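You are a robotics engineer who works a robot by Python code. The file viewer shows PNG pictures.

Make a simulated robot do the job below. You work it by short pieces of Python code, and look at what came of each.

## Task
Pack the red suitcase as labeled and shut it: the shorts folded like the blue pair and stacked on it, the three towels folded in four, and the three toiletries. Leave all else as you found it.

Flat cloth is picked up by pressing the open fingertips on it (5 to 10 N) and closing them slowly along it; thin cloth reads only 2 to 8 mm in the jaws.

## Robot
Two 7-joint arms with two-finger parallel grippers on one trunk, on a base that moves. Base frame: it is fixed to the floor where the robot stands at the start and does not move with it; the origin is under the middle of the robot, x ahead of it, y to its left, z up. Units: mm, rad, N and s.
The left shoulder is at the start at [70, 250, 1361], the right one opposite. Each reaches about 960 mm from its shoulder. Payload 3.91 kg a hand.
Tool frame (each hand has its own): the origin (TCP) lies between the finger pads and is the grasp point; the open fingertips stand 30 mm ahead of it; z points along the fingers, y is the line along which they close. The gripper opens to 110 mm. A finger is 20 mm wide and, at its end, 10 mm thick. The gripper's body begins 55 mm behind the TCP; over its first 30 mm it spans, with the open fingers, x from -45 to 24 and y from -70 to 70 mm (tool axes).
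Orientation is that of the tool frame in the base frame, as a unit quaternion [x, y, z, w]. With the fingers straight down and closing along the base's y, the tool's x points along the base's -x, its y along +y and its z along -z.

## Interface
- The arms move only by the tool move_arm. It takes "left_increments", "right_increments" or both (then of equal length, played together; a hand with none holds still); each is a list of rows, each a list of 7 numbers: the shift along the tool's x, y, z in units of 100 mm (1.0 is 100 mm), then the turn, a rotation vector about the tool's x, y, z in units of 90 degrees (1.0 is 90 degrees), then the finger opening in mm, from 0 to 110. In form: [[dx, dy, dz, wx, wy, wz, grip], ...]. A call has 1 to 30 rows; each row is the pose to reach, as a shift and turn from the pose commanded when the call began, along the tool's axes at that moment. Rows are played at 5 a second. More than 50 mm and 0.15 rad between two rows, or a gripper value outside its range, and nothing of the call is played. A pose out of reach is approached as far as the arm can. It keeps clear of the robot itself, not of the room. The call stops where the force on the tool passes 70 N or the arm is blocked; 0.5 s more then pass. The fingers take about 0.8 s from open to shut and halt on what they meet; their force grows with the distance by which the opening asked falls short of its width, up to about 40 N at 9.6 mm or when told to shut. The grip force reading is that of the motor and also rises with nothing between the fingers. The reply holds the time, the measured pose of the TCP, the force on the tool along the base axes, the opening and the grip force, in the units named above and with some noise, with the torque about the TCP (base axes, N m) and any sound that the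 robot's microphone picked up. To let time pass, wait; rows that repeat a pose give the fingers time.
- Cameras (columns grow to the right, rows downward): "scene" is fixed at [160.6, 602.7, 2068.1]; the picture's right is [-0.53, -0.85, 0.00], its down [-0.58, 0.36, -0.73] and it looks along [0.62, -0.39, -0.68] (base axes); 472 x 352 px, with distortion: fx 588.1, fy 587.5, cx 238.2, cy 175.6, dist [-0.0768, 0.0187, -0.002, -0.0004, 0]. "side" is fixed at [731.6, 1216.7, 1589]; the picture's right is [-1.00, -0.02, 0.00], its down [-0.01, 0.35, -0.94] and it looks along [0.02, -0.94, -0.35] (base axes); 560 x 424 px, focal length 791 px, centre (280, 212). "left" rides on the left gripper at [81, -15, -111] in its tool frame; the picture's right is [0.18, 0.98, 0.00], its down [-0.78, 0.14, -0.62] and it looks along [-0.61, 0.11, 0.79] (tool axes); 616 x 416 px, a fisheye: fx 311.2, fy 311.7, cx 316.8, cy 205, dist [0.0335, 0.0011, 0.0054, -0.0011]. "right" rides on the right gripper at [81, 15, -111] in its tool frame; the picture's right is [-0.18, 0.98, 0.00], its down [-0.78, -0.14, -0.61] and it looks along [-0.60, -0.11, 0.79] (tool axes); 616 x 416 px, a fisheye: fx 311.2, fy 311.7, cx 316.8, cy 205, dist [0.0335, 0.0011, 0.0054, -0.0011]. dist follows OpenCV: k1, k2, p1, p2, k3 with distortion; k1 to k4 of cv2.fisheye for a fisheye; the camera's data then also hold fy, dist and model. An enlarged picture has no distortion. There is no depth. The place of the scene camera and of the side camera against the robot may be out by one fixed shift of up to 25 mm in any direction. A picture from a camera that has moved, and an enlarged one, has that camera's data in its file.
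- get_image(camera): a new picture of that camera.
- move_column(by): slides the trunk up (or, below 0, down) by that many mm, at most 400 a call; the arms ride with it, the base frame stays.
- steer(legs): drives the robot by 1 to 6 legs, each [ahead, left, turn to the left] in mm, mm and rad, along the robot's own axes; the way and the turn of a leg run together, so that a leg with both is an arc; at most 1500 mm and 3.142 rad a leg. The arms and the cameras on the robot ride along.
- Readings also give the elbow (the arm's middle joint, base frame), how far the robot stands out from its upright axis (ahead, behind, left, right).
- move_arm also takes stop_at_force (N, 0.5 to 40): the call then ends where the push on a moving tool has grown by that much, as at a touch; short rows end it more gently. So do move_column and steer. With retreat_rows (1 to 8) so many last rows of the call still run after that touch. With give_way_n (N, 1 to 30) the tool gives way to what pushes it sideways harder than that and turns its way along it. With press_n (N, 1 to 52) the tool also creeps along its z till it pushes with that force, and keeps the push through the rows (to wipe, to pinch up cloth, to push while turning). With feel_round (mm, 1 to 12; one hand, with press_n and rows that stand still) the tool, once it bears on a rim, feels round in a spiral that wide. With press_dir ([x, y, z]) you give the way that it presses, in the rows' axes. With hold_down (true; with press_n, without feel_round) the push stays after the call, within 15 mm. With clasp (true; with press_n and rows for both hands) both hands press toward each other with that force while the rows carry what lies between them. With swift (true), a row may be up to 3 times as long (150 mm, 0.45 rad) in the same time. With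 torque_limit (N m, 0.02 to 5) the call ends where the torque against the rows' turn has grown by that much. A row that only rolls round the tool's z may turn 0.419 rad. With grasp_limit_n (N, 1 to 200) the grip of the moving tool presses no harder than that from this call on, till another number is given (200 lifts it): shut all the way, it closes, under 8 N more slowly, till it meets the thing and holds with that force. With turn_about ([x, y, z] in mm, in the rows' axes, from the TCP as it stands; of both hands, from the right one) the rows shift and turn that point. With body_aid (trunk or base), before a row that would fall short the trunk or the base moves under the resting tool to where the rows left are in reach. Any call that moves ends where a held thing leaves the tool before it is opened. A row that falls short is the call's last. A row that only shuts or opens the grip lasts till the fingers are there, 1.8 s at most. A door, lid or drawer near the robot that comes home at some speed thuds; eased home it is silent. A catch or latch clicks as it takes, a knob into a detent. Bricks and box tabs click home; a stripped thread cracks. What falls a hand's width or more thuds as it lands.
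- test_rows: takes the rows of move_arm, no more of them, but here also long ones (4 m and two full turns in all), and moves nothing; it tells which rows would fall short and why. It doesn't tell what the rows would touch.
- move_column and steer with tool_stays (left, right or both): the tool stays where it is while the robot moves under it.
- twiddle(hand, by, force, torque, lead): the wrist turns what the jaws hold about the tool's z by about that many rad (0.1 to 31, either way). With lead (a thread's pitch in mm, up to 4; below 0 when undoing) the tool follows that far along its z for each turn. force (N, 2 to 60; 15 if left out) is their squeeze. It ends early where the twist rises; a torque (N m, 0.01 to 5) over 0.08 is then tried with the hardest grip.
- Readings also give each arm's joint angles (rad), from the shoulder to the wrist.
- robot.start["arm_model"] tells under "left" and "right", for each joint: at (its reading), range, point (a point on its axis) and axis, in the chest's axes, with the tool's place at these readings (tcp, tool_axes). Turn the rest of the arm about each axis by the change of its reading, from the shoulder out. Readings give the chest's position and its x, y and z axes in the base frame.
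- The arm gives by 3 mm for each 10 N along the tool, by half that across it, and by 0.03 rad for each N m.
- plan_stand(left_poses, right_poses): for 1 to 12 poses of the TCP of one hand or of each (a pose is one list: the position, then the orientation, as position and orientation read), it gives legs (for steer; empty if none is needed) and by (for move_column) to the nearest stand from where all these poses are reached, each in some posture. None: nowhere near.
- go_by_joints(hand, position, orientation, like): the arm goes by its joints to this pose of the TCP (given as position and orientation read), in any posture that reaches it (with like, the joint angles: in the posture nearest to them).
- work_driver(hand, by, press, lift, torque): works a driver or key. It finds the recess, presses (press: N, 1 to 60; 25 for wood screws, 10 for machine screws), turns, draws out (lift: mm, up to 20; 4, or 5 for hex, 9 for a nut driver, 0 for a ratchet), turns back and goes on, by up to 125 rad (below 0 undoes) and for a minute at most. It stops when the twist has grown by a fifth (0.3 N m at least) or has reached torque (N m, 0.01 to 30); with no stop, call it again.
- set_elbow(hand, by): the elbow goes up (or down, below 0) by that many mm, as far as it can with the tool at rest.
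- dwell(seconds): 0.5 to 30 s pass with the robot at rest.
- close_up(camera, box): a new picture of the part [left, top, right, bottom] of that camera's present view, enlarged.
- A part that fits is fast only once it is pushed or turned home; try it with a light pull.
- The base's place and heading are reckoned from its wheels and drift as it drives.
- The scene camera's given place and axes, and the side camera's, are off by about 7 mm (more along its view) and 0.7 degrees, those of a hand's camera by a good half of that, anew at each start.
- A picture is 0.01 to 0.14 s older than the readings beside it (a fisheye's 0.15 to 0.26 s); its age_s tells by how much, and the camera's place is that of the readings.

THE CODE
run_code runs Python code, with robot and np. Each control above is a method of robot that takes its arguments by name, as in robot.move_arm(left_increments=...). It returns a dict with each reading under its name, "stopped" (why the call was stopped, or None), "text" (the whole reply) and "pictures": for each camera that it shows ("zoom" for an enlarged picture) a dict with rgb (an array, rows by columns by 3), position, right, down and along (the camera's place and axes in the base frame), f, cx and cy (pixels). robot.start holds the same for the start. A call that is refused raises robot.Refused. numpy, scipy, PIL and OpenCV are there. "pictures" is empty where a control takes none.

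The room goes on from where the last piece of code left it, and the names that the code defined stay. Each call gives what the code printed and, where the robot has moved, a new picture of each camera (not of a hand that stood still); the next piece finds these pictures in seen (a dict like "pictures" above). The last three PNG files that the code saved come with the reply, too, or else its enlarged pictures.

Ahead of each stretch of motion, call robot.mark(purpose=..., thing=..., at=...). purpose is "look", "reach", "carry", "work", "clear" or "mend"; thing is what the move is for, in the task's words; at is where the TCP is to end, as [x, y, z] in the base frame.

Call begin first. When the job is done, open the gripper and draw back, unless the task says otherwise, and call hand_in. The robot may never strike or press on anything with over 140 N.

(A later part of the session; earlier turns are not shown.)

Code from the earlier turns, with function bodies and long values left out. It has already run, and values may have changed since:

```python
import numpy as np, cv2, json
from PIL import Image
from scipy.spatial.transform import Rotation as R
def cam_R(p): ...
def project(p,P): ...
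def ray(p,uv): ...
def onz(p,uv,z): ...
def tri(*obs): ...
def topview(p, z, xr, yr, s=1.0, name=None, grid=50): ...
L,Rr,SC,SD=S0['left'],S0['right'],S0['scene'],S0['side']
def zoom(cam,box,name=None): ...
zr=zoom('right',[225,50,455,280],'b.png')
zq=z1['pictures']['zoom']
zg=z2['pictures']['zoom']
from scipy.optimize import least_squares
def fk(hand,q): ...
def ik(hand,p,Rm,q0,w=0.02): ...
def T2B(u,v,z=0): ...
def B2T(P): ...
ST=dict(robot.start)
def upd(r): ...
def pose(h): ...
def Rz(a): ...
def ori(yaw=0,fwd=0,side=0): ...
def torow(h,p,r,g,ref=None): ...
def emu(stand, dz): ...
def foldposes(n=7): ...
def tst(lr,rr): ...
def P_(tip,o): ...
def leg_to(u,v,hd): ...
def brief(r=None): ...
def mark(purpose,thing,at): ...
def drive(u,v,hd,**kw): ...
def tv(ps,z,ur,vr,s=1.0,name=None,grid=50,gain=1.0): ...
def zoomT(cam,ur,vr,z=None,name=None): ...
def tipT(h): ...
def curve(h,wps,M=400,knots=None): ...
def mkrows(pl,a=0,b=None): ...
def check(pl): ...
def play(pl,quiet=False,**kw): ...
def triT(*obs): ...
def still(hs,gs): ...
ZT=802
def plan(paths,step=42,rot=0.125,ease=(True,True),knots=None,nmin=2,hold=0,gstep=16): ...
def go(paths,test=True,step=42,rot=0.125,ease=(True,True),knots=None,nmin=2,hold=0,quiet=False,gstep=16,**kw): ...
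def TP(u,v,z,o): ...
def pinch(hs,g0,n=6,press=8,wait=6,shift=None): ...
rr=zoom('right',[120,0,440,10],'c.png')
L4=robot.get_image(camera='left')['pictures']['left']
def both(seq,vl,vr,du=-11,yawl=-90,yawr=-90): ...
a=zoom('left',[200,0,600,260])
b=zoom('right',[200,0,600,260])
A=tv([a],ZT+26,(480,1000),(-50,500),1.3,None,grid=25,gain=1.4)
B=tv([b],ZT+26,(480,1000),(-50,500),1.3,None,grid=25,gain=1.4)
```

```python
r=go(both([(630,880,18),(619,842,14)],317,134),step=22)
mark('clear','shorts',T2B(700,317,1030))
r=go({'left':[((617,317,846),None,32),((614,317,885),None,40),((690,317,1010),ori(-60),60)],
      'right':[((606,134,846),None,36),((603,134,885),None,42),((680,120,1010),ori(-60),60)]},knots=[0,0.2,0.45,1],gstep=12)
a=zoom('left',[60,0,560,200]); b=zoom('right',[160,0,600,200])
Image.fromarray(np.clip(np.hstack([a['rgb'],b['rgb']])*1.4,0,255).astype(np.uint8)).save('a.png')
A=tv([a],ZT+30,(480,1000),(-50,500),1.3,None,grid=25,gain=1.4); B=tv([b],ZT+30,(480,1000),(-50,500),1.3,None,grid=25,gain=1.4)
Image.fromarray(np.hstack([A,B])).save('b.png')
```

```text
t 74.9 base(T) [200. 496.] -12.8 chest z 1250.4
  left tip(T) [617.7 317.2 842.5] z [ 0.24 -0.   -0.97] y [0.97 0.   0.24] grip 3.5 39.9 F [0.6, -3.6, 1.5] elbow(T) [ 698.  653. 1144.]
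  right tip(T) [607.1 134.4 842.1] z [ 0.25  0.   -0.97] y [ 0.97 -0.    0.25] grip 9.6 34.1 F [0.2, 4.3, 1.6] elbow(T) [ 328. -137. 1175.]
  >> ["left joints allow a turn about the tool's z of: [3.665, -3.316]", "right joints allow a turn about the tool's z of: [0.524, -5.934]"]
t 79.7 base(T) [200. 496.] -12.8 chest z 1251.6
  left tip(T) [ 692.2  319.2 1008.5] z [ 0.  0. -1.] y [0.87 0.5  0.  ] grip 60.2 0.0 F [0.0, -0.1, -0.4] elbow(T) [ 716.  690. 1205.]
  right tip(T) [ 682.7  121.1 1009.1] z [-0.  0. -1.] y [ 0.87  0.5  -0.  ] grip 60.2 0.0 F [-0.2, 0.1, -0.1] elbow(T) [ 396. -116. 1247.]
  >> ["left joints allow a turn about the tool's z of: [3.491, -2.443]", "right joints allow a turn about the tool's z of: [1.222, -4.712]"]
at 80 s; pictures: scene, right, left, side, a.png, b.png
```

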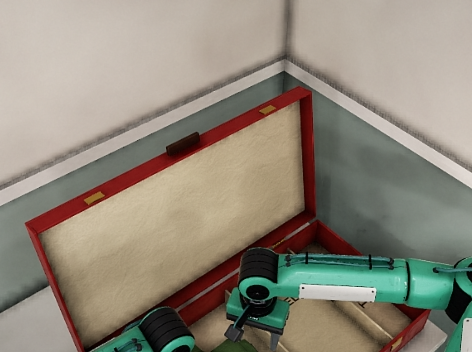

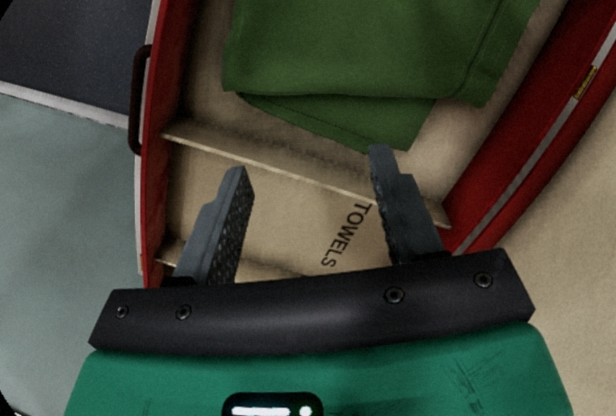

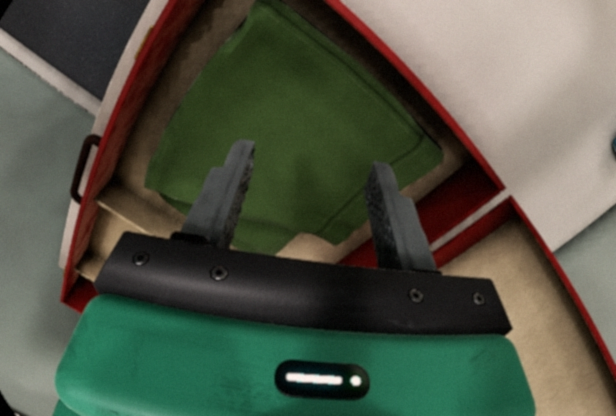

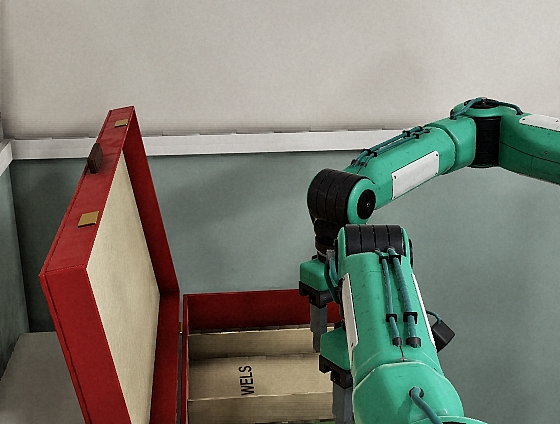

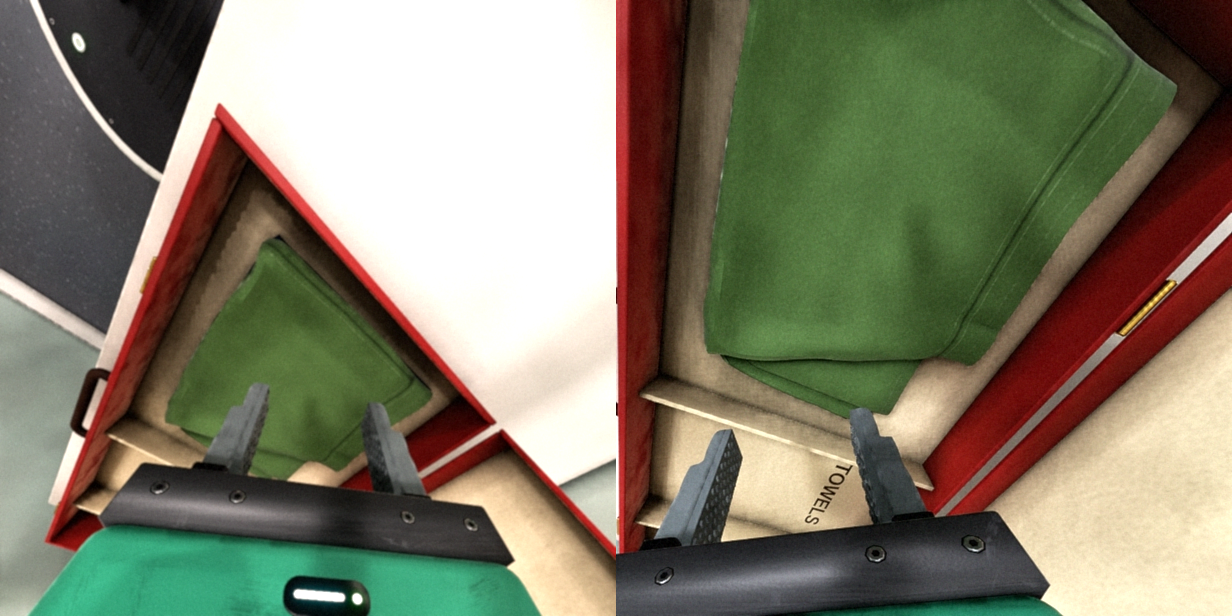

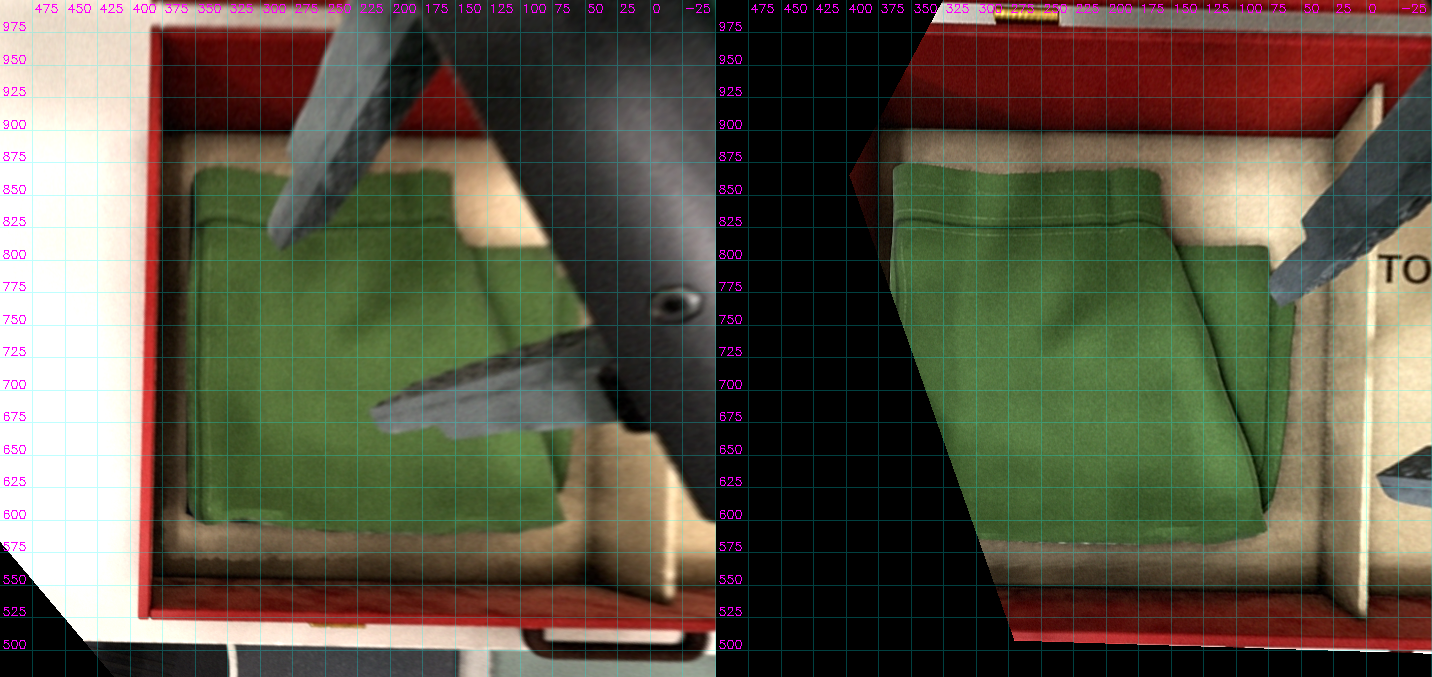

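```python
mark('reach','purple towel',T2B(665,1325,ZT+32))
r=drive(195,1200,0)
```

```text
t 83.7 base(T) [ 185. 1203.] -0.9 chest z 1251.4
  left tip(T) [ 709.7 1131.5 1008.6] z [-0.  0. -1.] y [0.75 0.67 0.  ] grip 60.2 0.1 F [0.3, 0.1, -0.4] elbow(T) [ 656. 1499. 1205.]
  right tip(T) [ 740.5  935.5 1008.6] z [-0.  0. -1.] y [ 0.75  0.67 -0.  ] grip 60.2 0.1 F [0.1, 0.1, -0.1] elbow(T) [ 510.  645. 1247.]
at 84 s; pictures: scene, right, left, side
```

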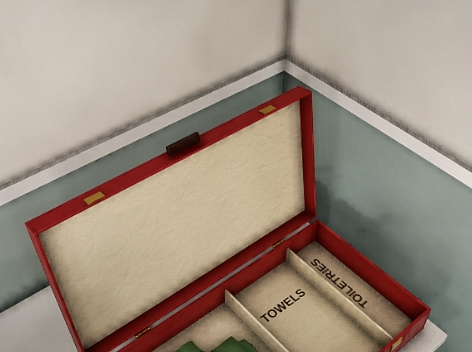

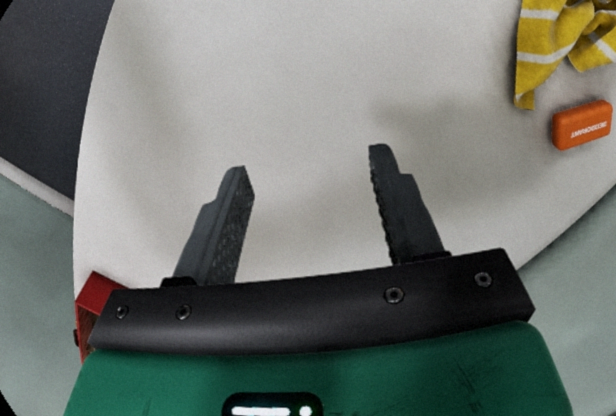

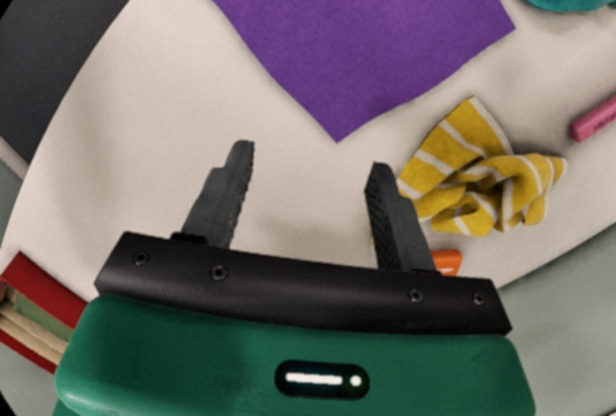

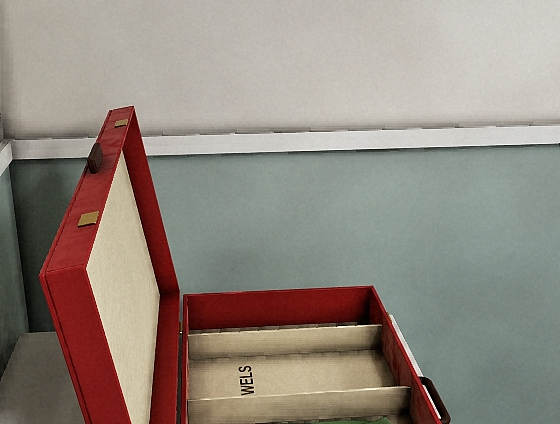

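```python
a=zoom('left',[150,0,616,10],'b.png'); a2=zoom('left',[380,0,616,10]); a3=zoom('left',[380,70,600,270],'c.png')
tv([a,a2],ZT+3,(480,1150),(1000,1700),1.4,'a.png',grid=50,gain=1.2)
```

```text
at 84 s; pictures: b.png, c.png, a.png
```

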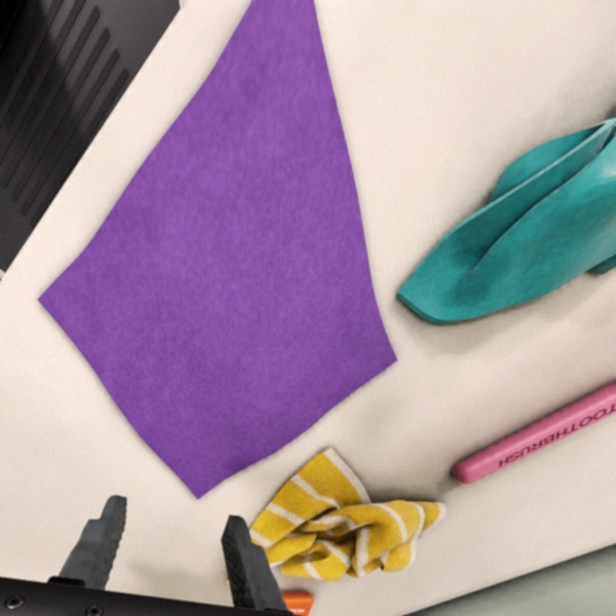

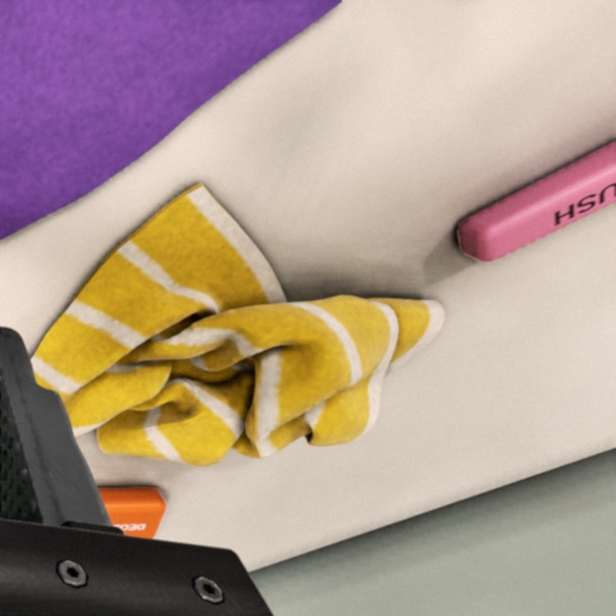

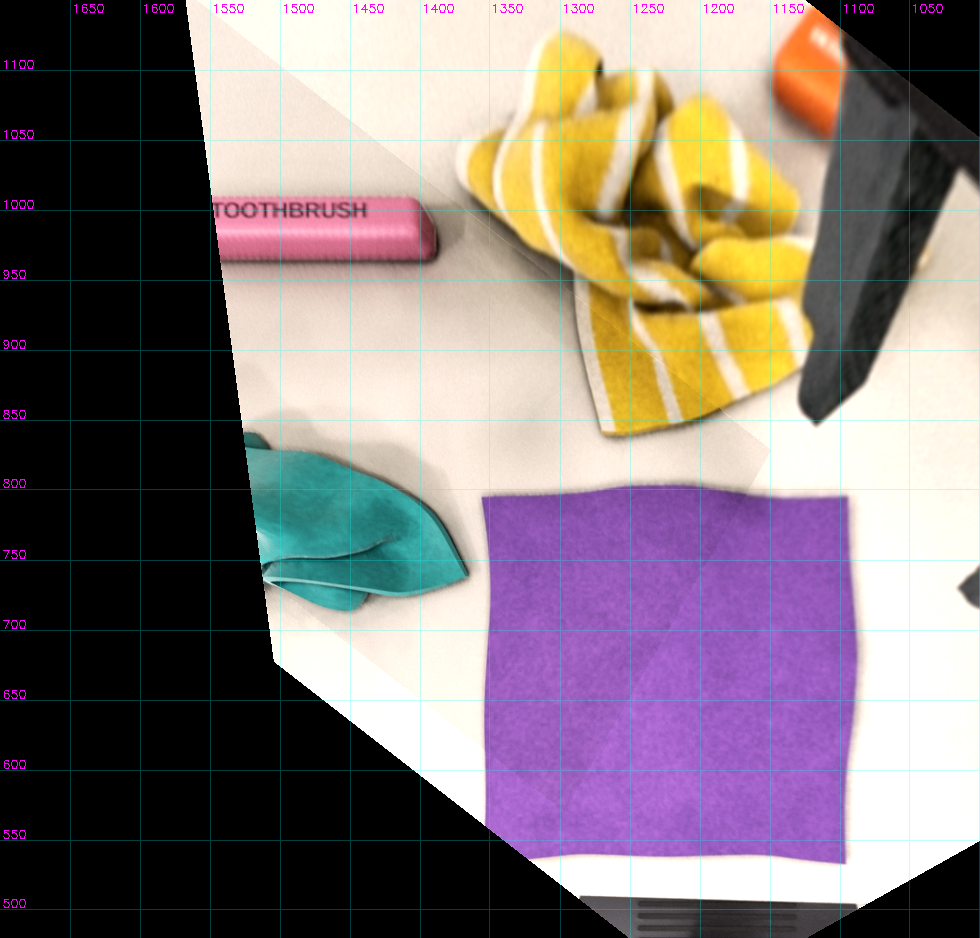

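```python
r=go({'left':[((668,1313,890),ori(-90),44)],'right':[((690,1030,975),ori(20),50),((658,1137,890),ori(90),44)]},rot=0.14)
a=zoom('left',[60,0,560,160]); b=zoom('right',[60,0,560,160])
A=tv([a],ZT+3,(480,900),(1030,1500),1.4,None,grid=25,gain=1.2); B=tv([b],ZT+3,(480,900),(1030,1500),1.4,None,grid=25,gain=1.2)
Image.fromarray(np.hstack([A,B])).save('a.png')
```

```text
t 88.7 base(T) [ 185. 1203.] -0.9 chest z 1251.4
  left tip(T) [ 668.1 1313.5  890.1] z [-0. -0. -1.] y [ 1.  0. -0.] grip 45.4 0.0 F [0.0, -0.5, -0.2] elbow(T) [ 586. 1671. 1164.]
  right tip(T) [ 658.4 1137.2  890.4] z [-0. -0. -1.] y [-1.  0.  0.] grip 45.4 0.1 F [0.0, 0.0, -0.3] elbow(T) [ 611.  779. 1193.]
  >> ["left joints allow a turn about the tool's z of: [2.793, -3.491]", "right joints allow a turn about the tool's z of: [3.142, -2.967]"]
at 89 s; pictures: scene, right, left, side, a.png
```

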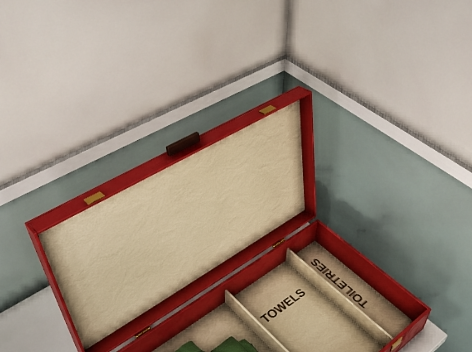

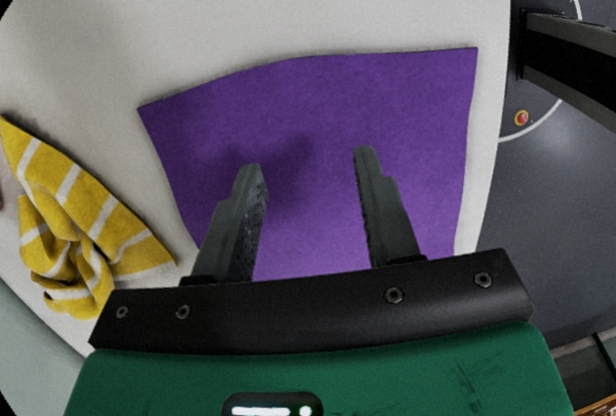

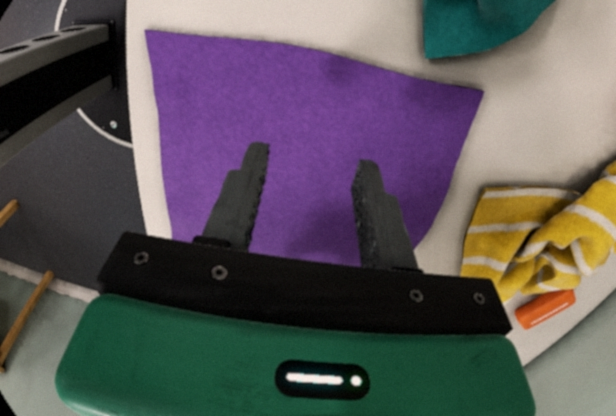

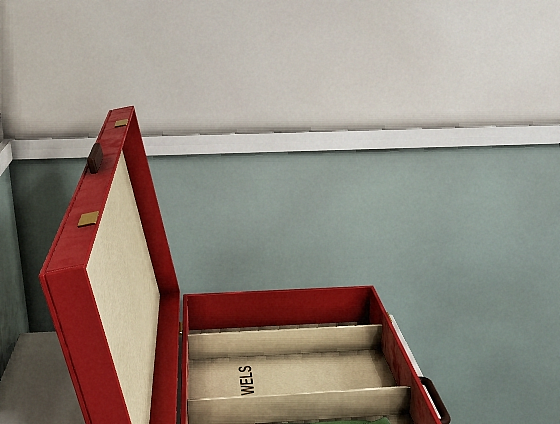

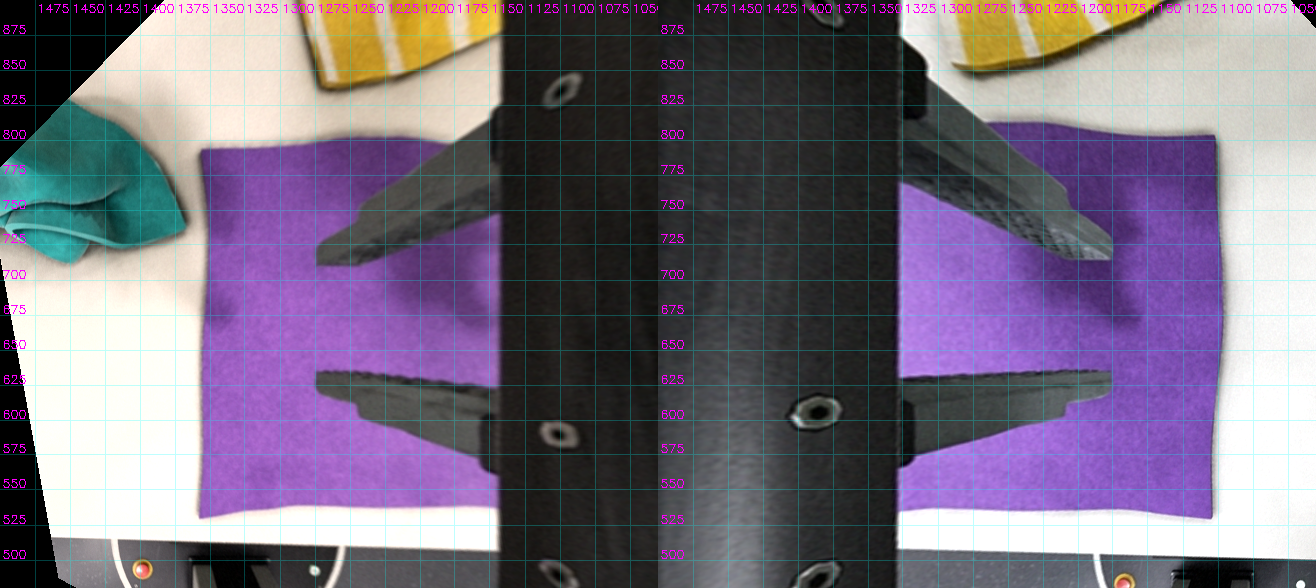

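```python
cl=zoom('left',[245,105,385,225]); cr=zoom('right',[235,105,385,225])
ims=[]
for h,p in (('left',cl),('right',cr)):
    P,o=pose(h); g=ST[h+'_grip_width']; im=np.clip(p['rgb']*1.5,0,255).astype(np.uint8).copy()
    for x in (10,-10):
        for y in (-g/2,g/2):
            uv=project(p,P+o.apply([x,y,30])); cv2.circle(im,tuple(int(round(t)) for t in uv),3,(0,255,0),-1); print(h,x,y,uv.round())
    ims.append(im)
    print(h,o.inv().apply(p['position']-P))
Image.fromarray(np.hstack(ims)).save('a.png')
```

```text
left 10 -22.7 [146. 199.]
left 10 22.7 [523. 261.]
left -10 -22.7 [130. 344.]
left -10 22.7 [481. 397.]
left [  79.38158873  -15.22034374 -110.26479269]
right 10 -22.7 [145. 272.]
right 10 22.7 [494. 215.]
right -10 -22.7 [184. 397.]
right -10 22.7 [509. 348.]
right [  80.85622649   15.68780993 -110.53969087]
at 89 s; pictures: a.png
```

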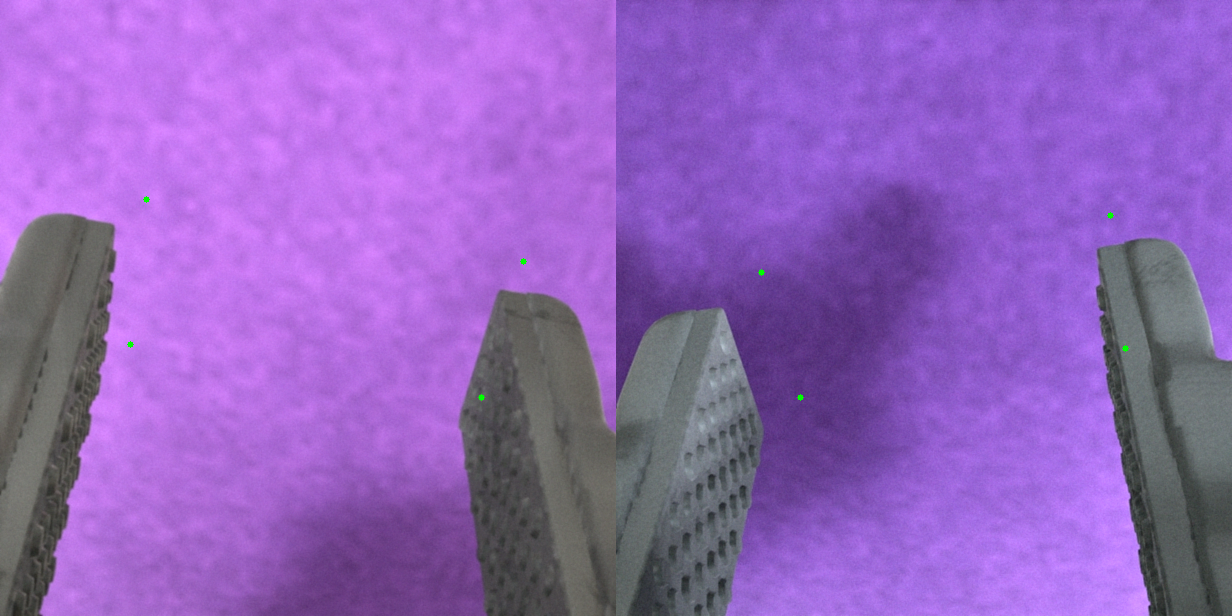

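```python
def pose_of(r,h): return np.array(r[h+'_position'],float),R.from_quat(r[h+'_orientation'])
obs={'left':[],'right':[]}
Pl=pose('left'); Pr=pose('right'); g=45.4/2
obs['left']+=[(cl,Pl,(10,-g),(114,224)),(cl,Pl,(10,g),(500,291)),(cl,Pl,(-10,g),(459,424))]
obs['right']+=[(cr,Pr,(10,-g),(106,309)),(cr,Pr,(-10,-g),(146,433)),(cr,Pr,(10,g),(482,249))]
Pl0=pose_of(robot.start,'left'); Pr0=pose_of(robot.start,'right')
obs['left']+=[(zq,Pl0,(10,-55),(142,377)),(zq,Pl0,(-10,-55),(145,452)),(zg,Pl0,(10,55),(59,411)),(zg,Pl0,(-10,55),(43,445))]
obs['right']+=[(zr,Pr0,(10,55),(492,262)),(zr,Pr0,(-10,55),(489,343)),(Rr,Pr0,(10,-55),(200,174)),(Rr,Pr0,(-10,-55),(212.5,202.5))]
def corr(p,c):
    # c: shift (3) and turn (3) in the camera's own axes
    q=dict(p); M=cam_R(p); q['position']=np.array(p['position'],float)+c[:3]@M
    M2=R.from_rotvec(c[3:]).as_matrix().T@M; q['right'],q['down'],q['along']=M2; return q
def res(x):
    out=[]
    for i,h in enumerate(('left','right')):
        c=x[6*i:6*i+6]
        for p,(P,o),(a,b),uv in obs[h]:
            X=P+o.apply([a*(1+x[14]/10),b+np.sign(b)*x[12],30+x[13]]); q=corr(p,c); d=ray(q,uv); w=X-q['position']
            out+=list(np.cross(w,d)/0.7)
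        out+=list(c[:3]/[3,3,6])+list(c[3:]/0.005)
    return np.r_[out,x[12]/0.7,x[13]/0.7,x[14]/0.7]
s=least_squares(res,np.zeros(15)); print(s.x.round(4),np.sqrt(np.mean(s.fun**2)))
CAL={'left':s.x[:6],'right':s.x[6:12]}
_zoom=zoom
def zoom(cam,box,name=None):
    z=_zoom(cam,box,name); return corr(z,CAL[cam]) if cam in CAL else z
def pic(cam):
    p=robot.get_image(camera=cam)['pictures'][cam]; return corr(p,CAL[cam]) if cam in CAL else p
a=corr(a,CAL['left']); b=corr(b,CAL['right'])
A=tv([a],ZT+3,(480,900),(1030,1500),1.4,None,grid=25,gain=1.2); B=tv([b],ZT+3,(480,900),(1030,1500),1.4,None,grid=25,gain=1.2)
Image.fromarray(np.hstack([A,B])).save('a.png')
```

```text
[ 3.0262e+00 -1.9072e+00  1.6840e-01  8.0000e-04  2.8000e-03 -3.4000e-03
  3.4628e+00 -4.4059e+00  7.6461e+00  2.1000e-03  4.2000e-03 -3.0000e-04
  4.7570e-01 -2.8780e-01 -6.3430e-01] 0.7686747238075753
at 89 s; pictures: a.png
```

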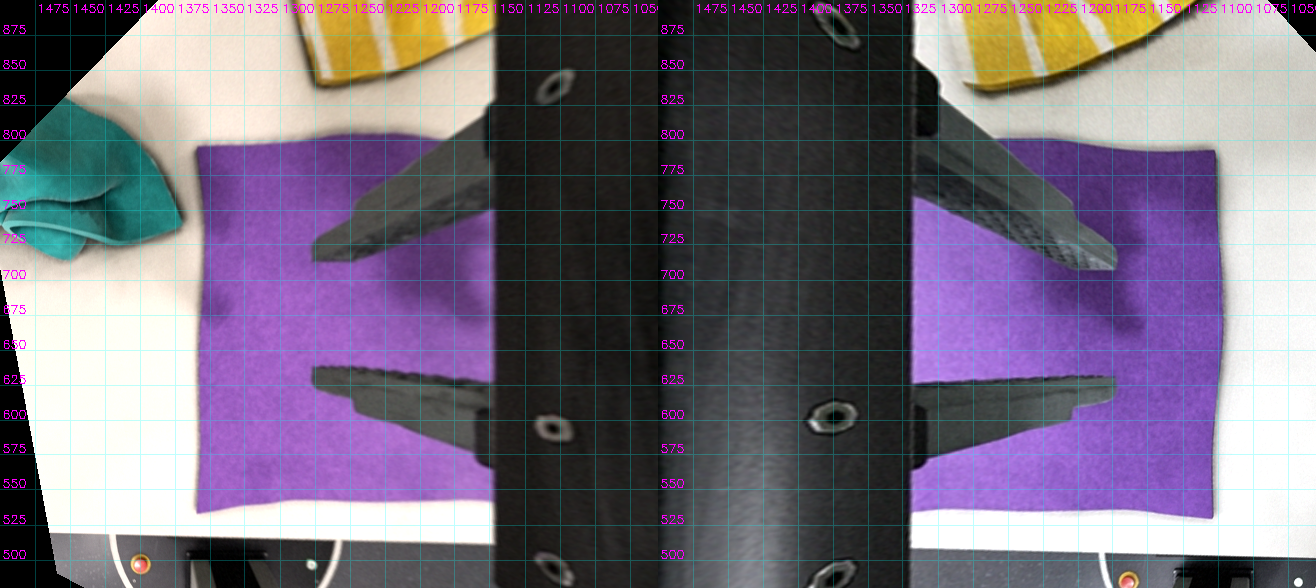

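```python
r=go({'left':[((668,1316,808),ori(-90),44)],'right':[((663,1143,808),ori(90),44)]},step=34)
mark('work','purple towel',T2B(668,1316,ZT+32))
r=pinch(['left','right'],44,n=5,wait=7)
a=zoom('left',[200,40,440,260])['rgb']; b=zoom('right',[190,40,430,260])['rgb']
Image.fromarray(np.hstack([a,b])).save('a.png')
```

```text
t 90.4 base(T) [ 185. 1203.] -0.9 chest z 1251.5
  left tip(T) [ 667.9 1315.9  808.1] z [ 0.01 -0.   -1.  ] y [1.   0.   0.01] grip 45.4 0.0 F [-0.1, -0.1, 0.2] elbow(T) [ 577. 1664. 1123.]
  right tip(T) [ 662.8 1143.4  807.8] z [ 0.  0. -1.] y [-1.   -0.01  0.  ] grip 44.2 0.2 F [0.1, -0.1, 1.1] elbow(T) [ 609.  796. 1149.]
  >> ["left joints allow a turn about the tool's z of: [2.967, -3.84]", "right joints allow a turn about the tool's z of: [3.665, -2.967]"]
t 98.8 base(T) [ 185. 1203.] -0.9 chest z 1251.5
  left tip(T) [ 668.8 1315.5  805.1] z [ 0.01 -0.   -1.  ] y [1.   0.   0.01] grip 6.7 6.6 F [0.9, -1.4, 8.2] elbow(T) [ 576. 1665. 1121.]
  right tip(T) [ 663.4 1144.   806.5] z [ 0.01  0.   -1.  ] y [-1.    0.   -0.01] grip 6.1 6.6 F [0.1, -0.8, 8.3] elbow(T) [ 608.  796. 1147.]
at 99 s; pictures: scene, right, left, side, a.png
```

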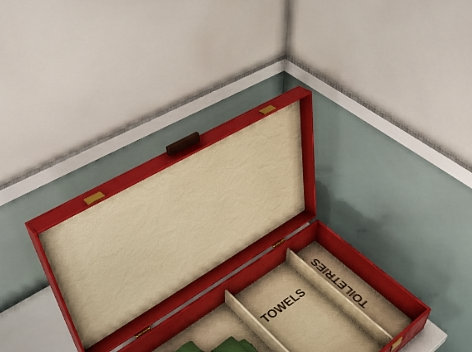

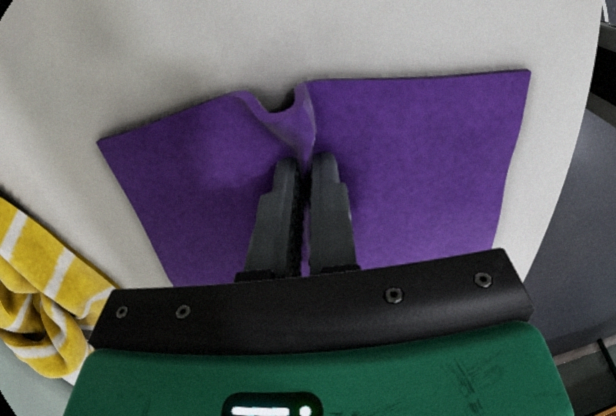

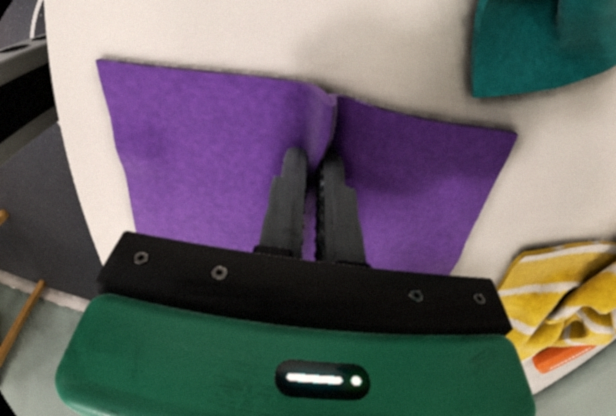

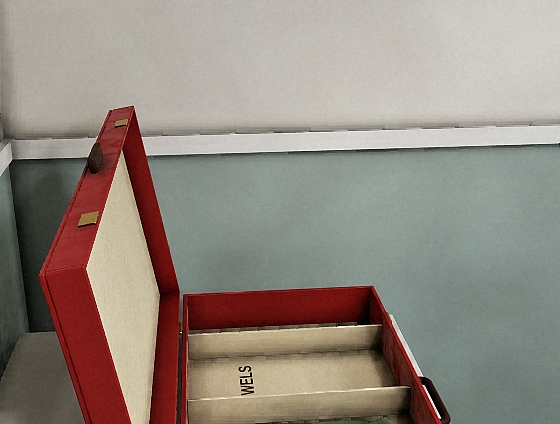

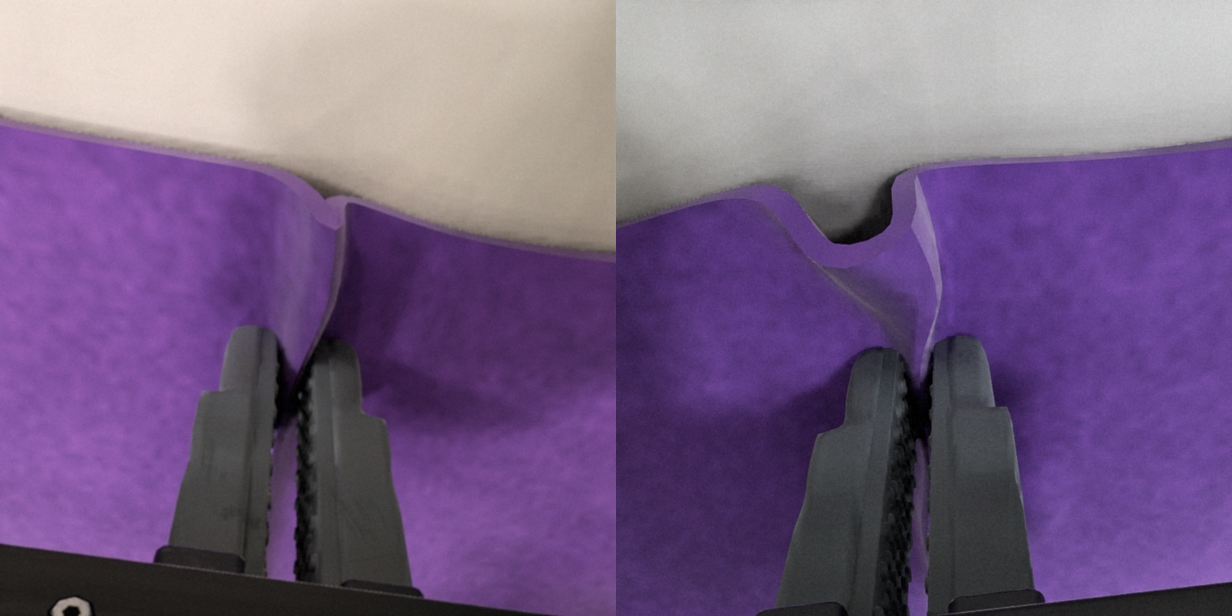

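```python
def both2(seq,sep,du=-5,g=0):
    return {'left':[((u,v+sep/2,z),ori(-90,0,t),g) for u,v,z,t in seq],'right':[((u+du,v-sep/2,z),ori(90,0,-t),g) for u,v,z,t in seq]}
mark('work','purple towel',T2B(600,1000,ZT+42))
r=go(both2([(670,1228,900,0),(700,1130,950,5),(755,925,945,12)],173),step=38)
a=zoom('left',[140,0,480,260])['rgb']; b=zoom('right',[140,0,480,260])['rgb']
Image.fromarray(np.hstack([a,b])).save('a.png')
```

```text
t 102.5 base(T) [ 185. 1203.] -1.0 chest z 1252.4
  left tip(T) [ 754.6 1010.4  939.3] z [ 0.2   0.01 -0.98] y [0.98 0.   0.2 ] grip 6.1 4.7 F [-0.1, -1.0, -0.2] elbow(T) [ 648. 1376. 1181.]
  right tip(T) [751.4 837.6 941. ] z [ 0.2  -0.   -0.98] y [-0.98 -0.   -0.2 ] grip 5.8 3.8 F [0.1, 0.8, -0.3] elbow(T) [ 435.  597. 1237.]
  >> ["left joints allow a turn about the tool's z of: [2.967, -3.491]", "right joints allow a turn about the tool's z of: [3.665, -2.269]"]
at 103 s; pictures: scene, right, left, side, a.png
```

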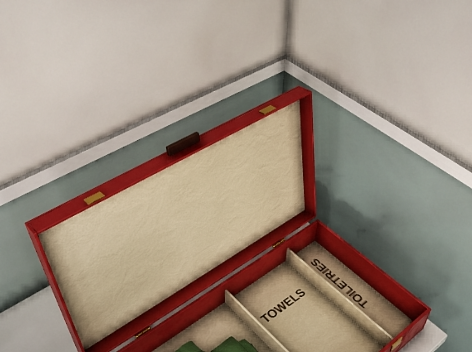

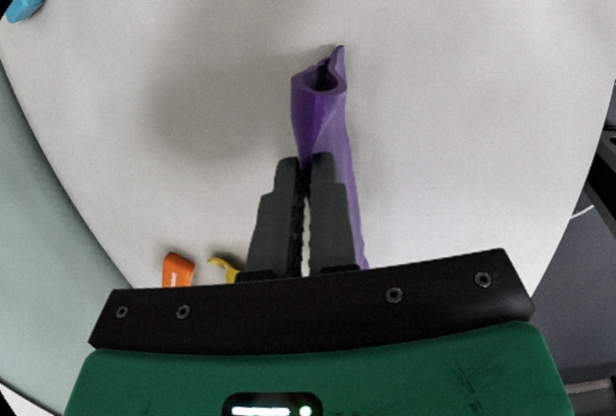

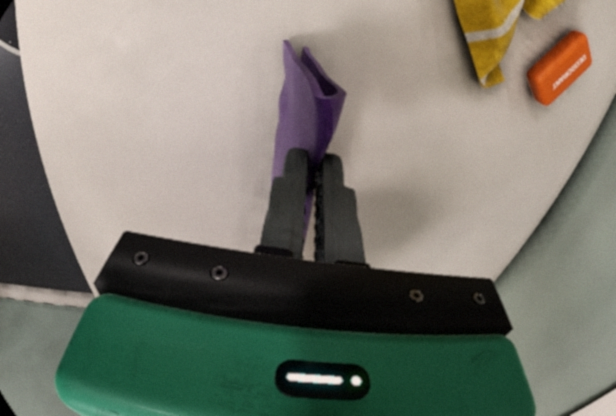

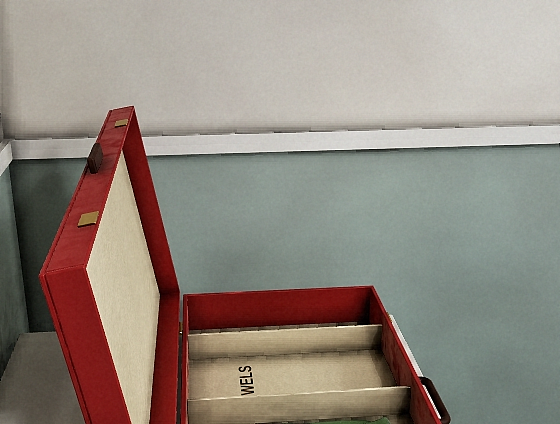

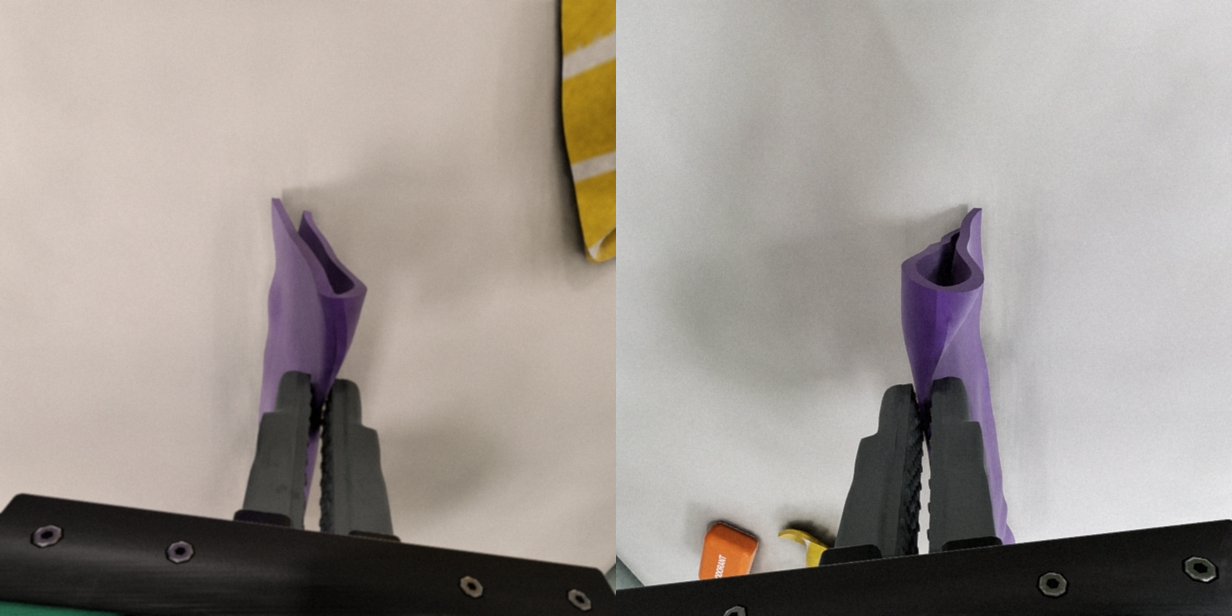

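```python
ya=zoom('left',[380,0,616,160],'b.png')
tv([ya],ZT+6,(780,1150),(980,1400),2.4,'c.png',grid=25,gain=1.2)
r=go(both2([(738,925,906,18),(690,925,880,24),(625,925,838,28),(588,925,818,30)],173),step=26)
a=zoom('left',[140,0,560,260])['rgb']; b=zoom('right',[60,0,480,260])['rgb']
Image.fromarray(np.hstack([a,b])).save('a.png')
```

```text
t 105.2 base(T) [ 185. 1203.] -0.9 chest z 1251.9
  left tip(T) [ 587.8 1012.7  817.4] z [ 0.5  -0.01 -0.87] y [ 0.87 -0.    0.5 ] grip 5.8 4.2 F [0.1, -1.9, -0.1] elbow(T) [ 617. 1345. 1105.]
  right tip(T) [583.  839.8 817.9] z [ 0.5   0.   -0.87] y [-0.87 -0.   -0.5 ] grip 5.8 4.2 F [0.4, 1.9, -0.1] elbow(T) [ 324.  563. 1205.]
  >> ["left joints allow a turn about the tool's z of: [3.665, -2.967]", "right joints allow a turn about the tool's z of: [3.142, -2.967]"]
at 105 s; pictures: scene, right, left, side, b.png, c.png, a.png
```

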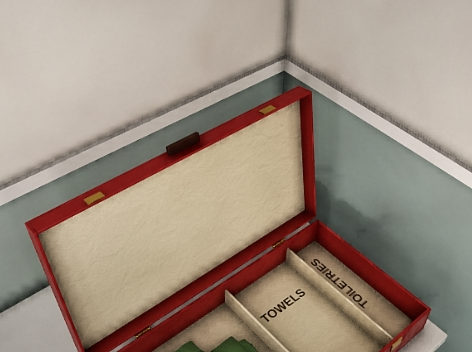

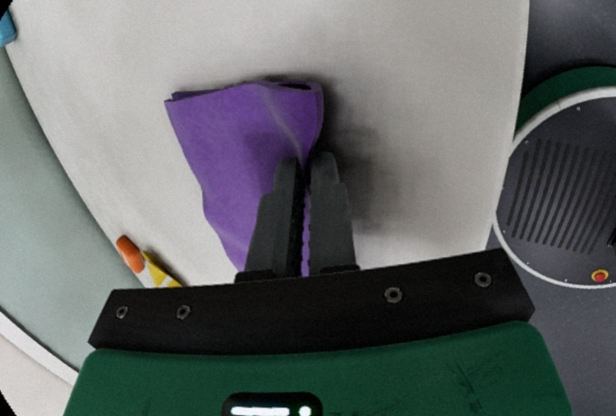

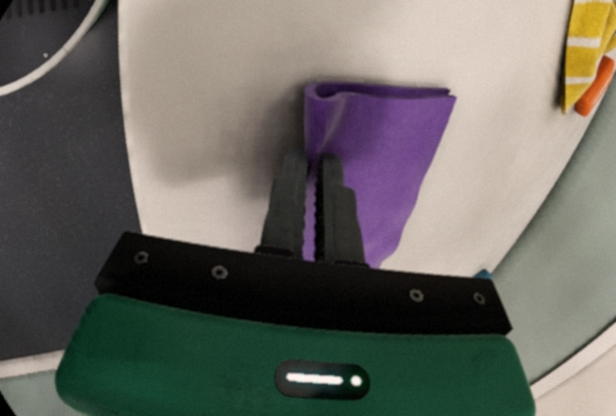

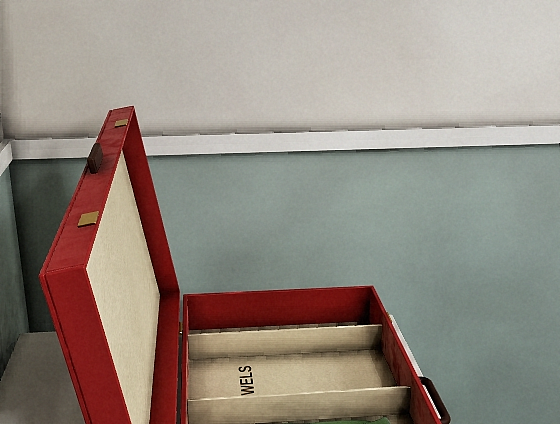

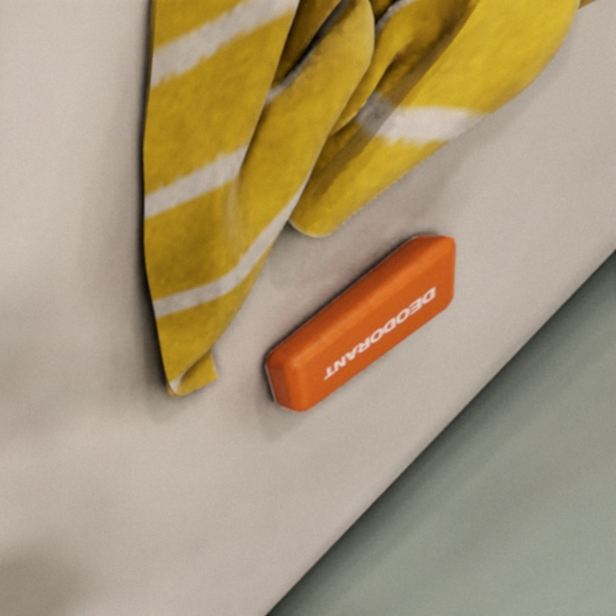

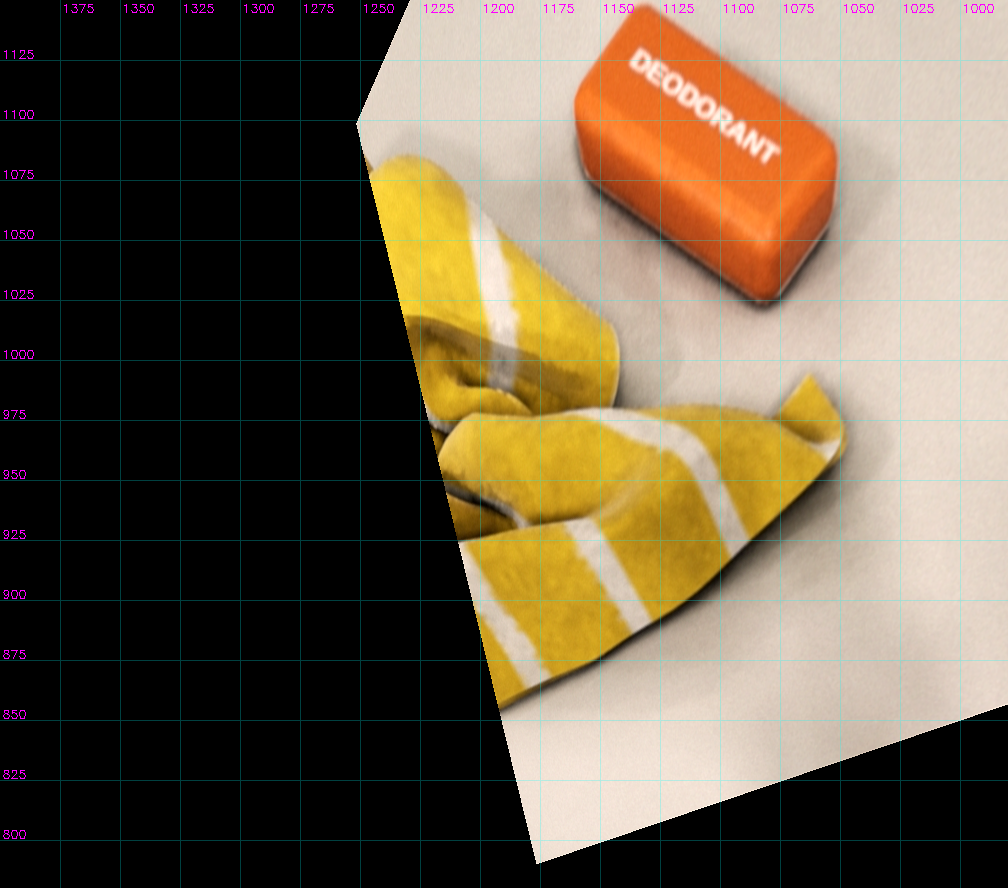

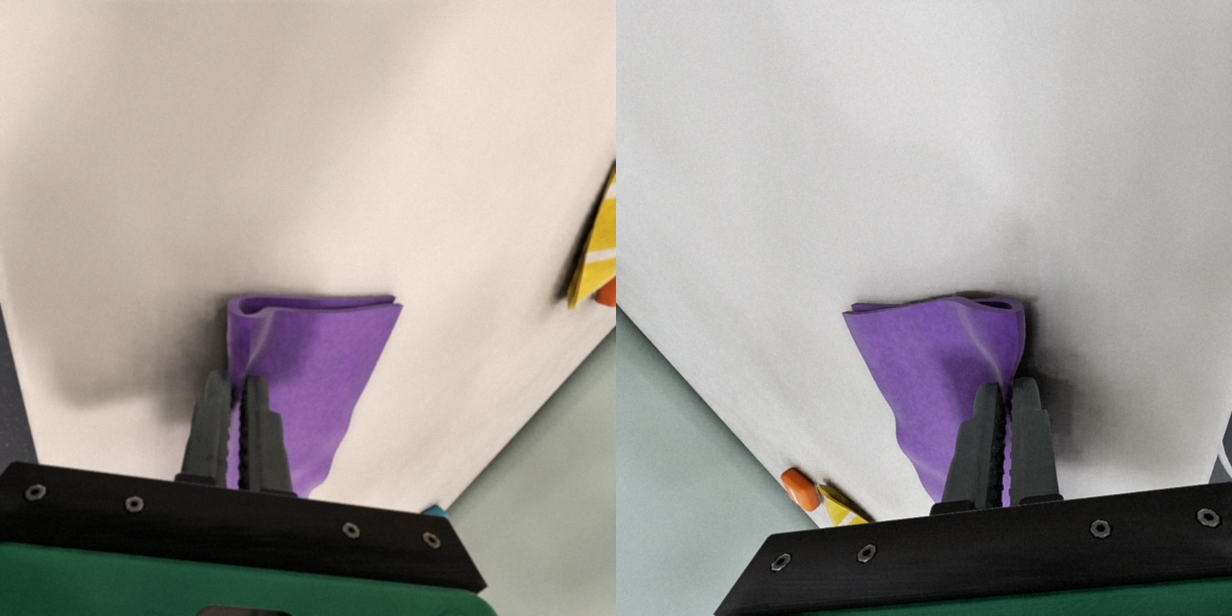

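```python
mark('clear','purple towel',T2B(700,1120,960))
r=go({'left':[((586,1012,822),None,24),((575,1012,862),ori(-90,0,20),32),((760,1180,1000),ori(-84),38)],
      'right':[((581,840,822),None,24),((570,840,862),ori(90,0,-20),32),((820,990,1000),ori(105),38)]},knots=[0,0.15,0.35,1],gstep=12,ease=(True,True))
mark('reach','yellow towel',T2B(873,1258,ZT+32))
r=upd(robot.move_column(by=-90)); 
r=go({'left':[((870,1258,885),ori(-81),38)],'right':[((955,1045,885),ori(120),38)]})
a=zoom('left',[200,0,560,260]); b=zoom('right',[100,0,460,260])
Image.fromarray(np.hstack([a['rgb'],b['rgb']])).save('b.png')
A=tv([a],ZT+4,(780,1130),(1130,1400),2.2,None,grid=25,gain=1.2); B=tv([b],ZT+6,(780,1130),(980,1250),2.2,None,grid=25,gain=1.2)
Image.fromarray(np.hstack([A,B])).save('a.png')
```

```text
t 108.3 base(T) [ 185. 1203.] -1.0 chest z 1252.4
  left tip(T) [ 759.3 1181.1 1001.2] z [ 0.    0.01 -1.  ] y [0.99 0.1  0.  ] grip 38.4 0.1 F [0.3, 0.1, 0.0] elbow(T) [ 649. 1535. 1193.]
  right tip(T) [ 820.7  988.7 1000. ] z [ 0.  0. -1.] y [-0.97 -0.26 -0.  ] grip 38.1 0.0 F [0.0, -0.4, -0.1] elbow(T) [ 572.  710. 1252.]
  >> ["left joints allow a turn about the tool's z of: [2.793, -3.142]", "right joints allow a turn about the tool's z of: [3.84, -1.92]"]
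t 112.0 base(T) [ 185. 1203.] -0.9 chest z 1164.1
  left tip(T) [ 870.  1258.3  883.8] z [-0.  0. -1.] y [0.99 0.16 0.  ] grip 38.4 0.2 F [0.2, -0.2, 0.0] elbow(T) [ 643. 1555. 1100.]
  right tip(T) [ 955.2 1045.8  883.7] z [-0. -0. -1.] y [-0.87 -0.5   0.  ] grip 38.1 0.2 F [0.0, -0.2, -0.1] elbow(T) [ 640.  846. 1144.]
  >> ["left joints allow a turn about the tool's z of: [2.443, -3.491]", "right joints allow a turn about the tool's z of: [4.363, -1.396]"]
at 112 s; pictures: scene, right, left, side, b.png, a.png
```

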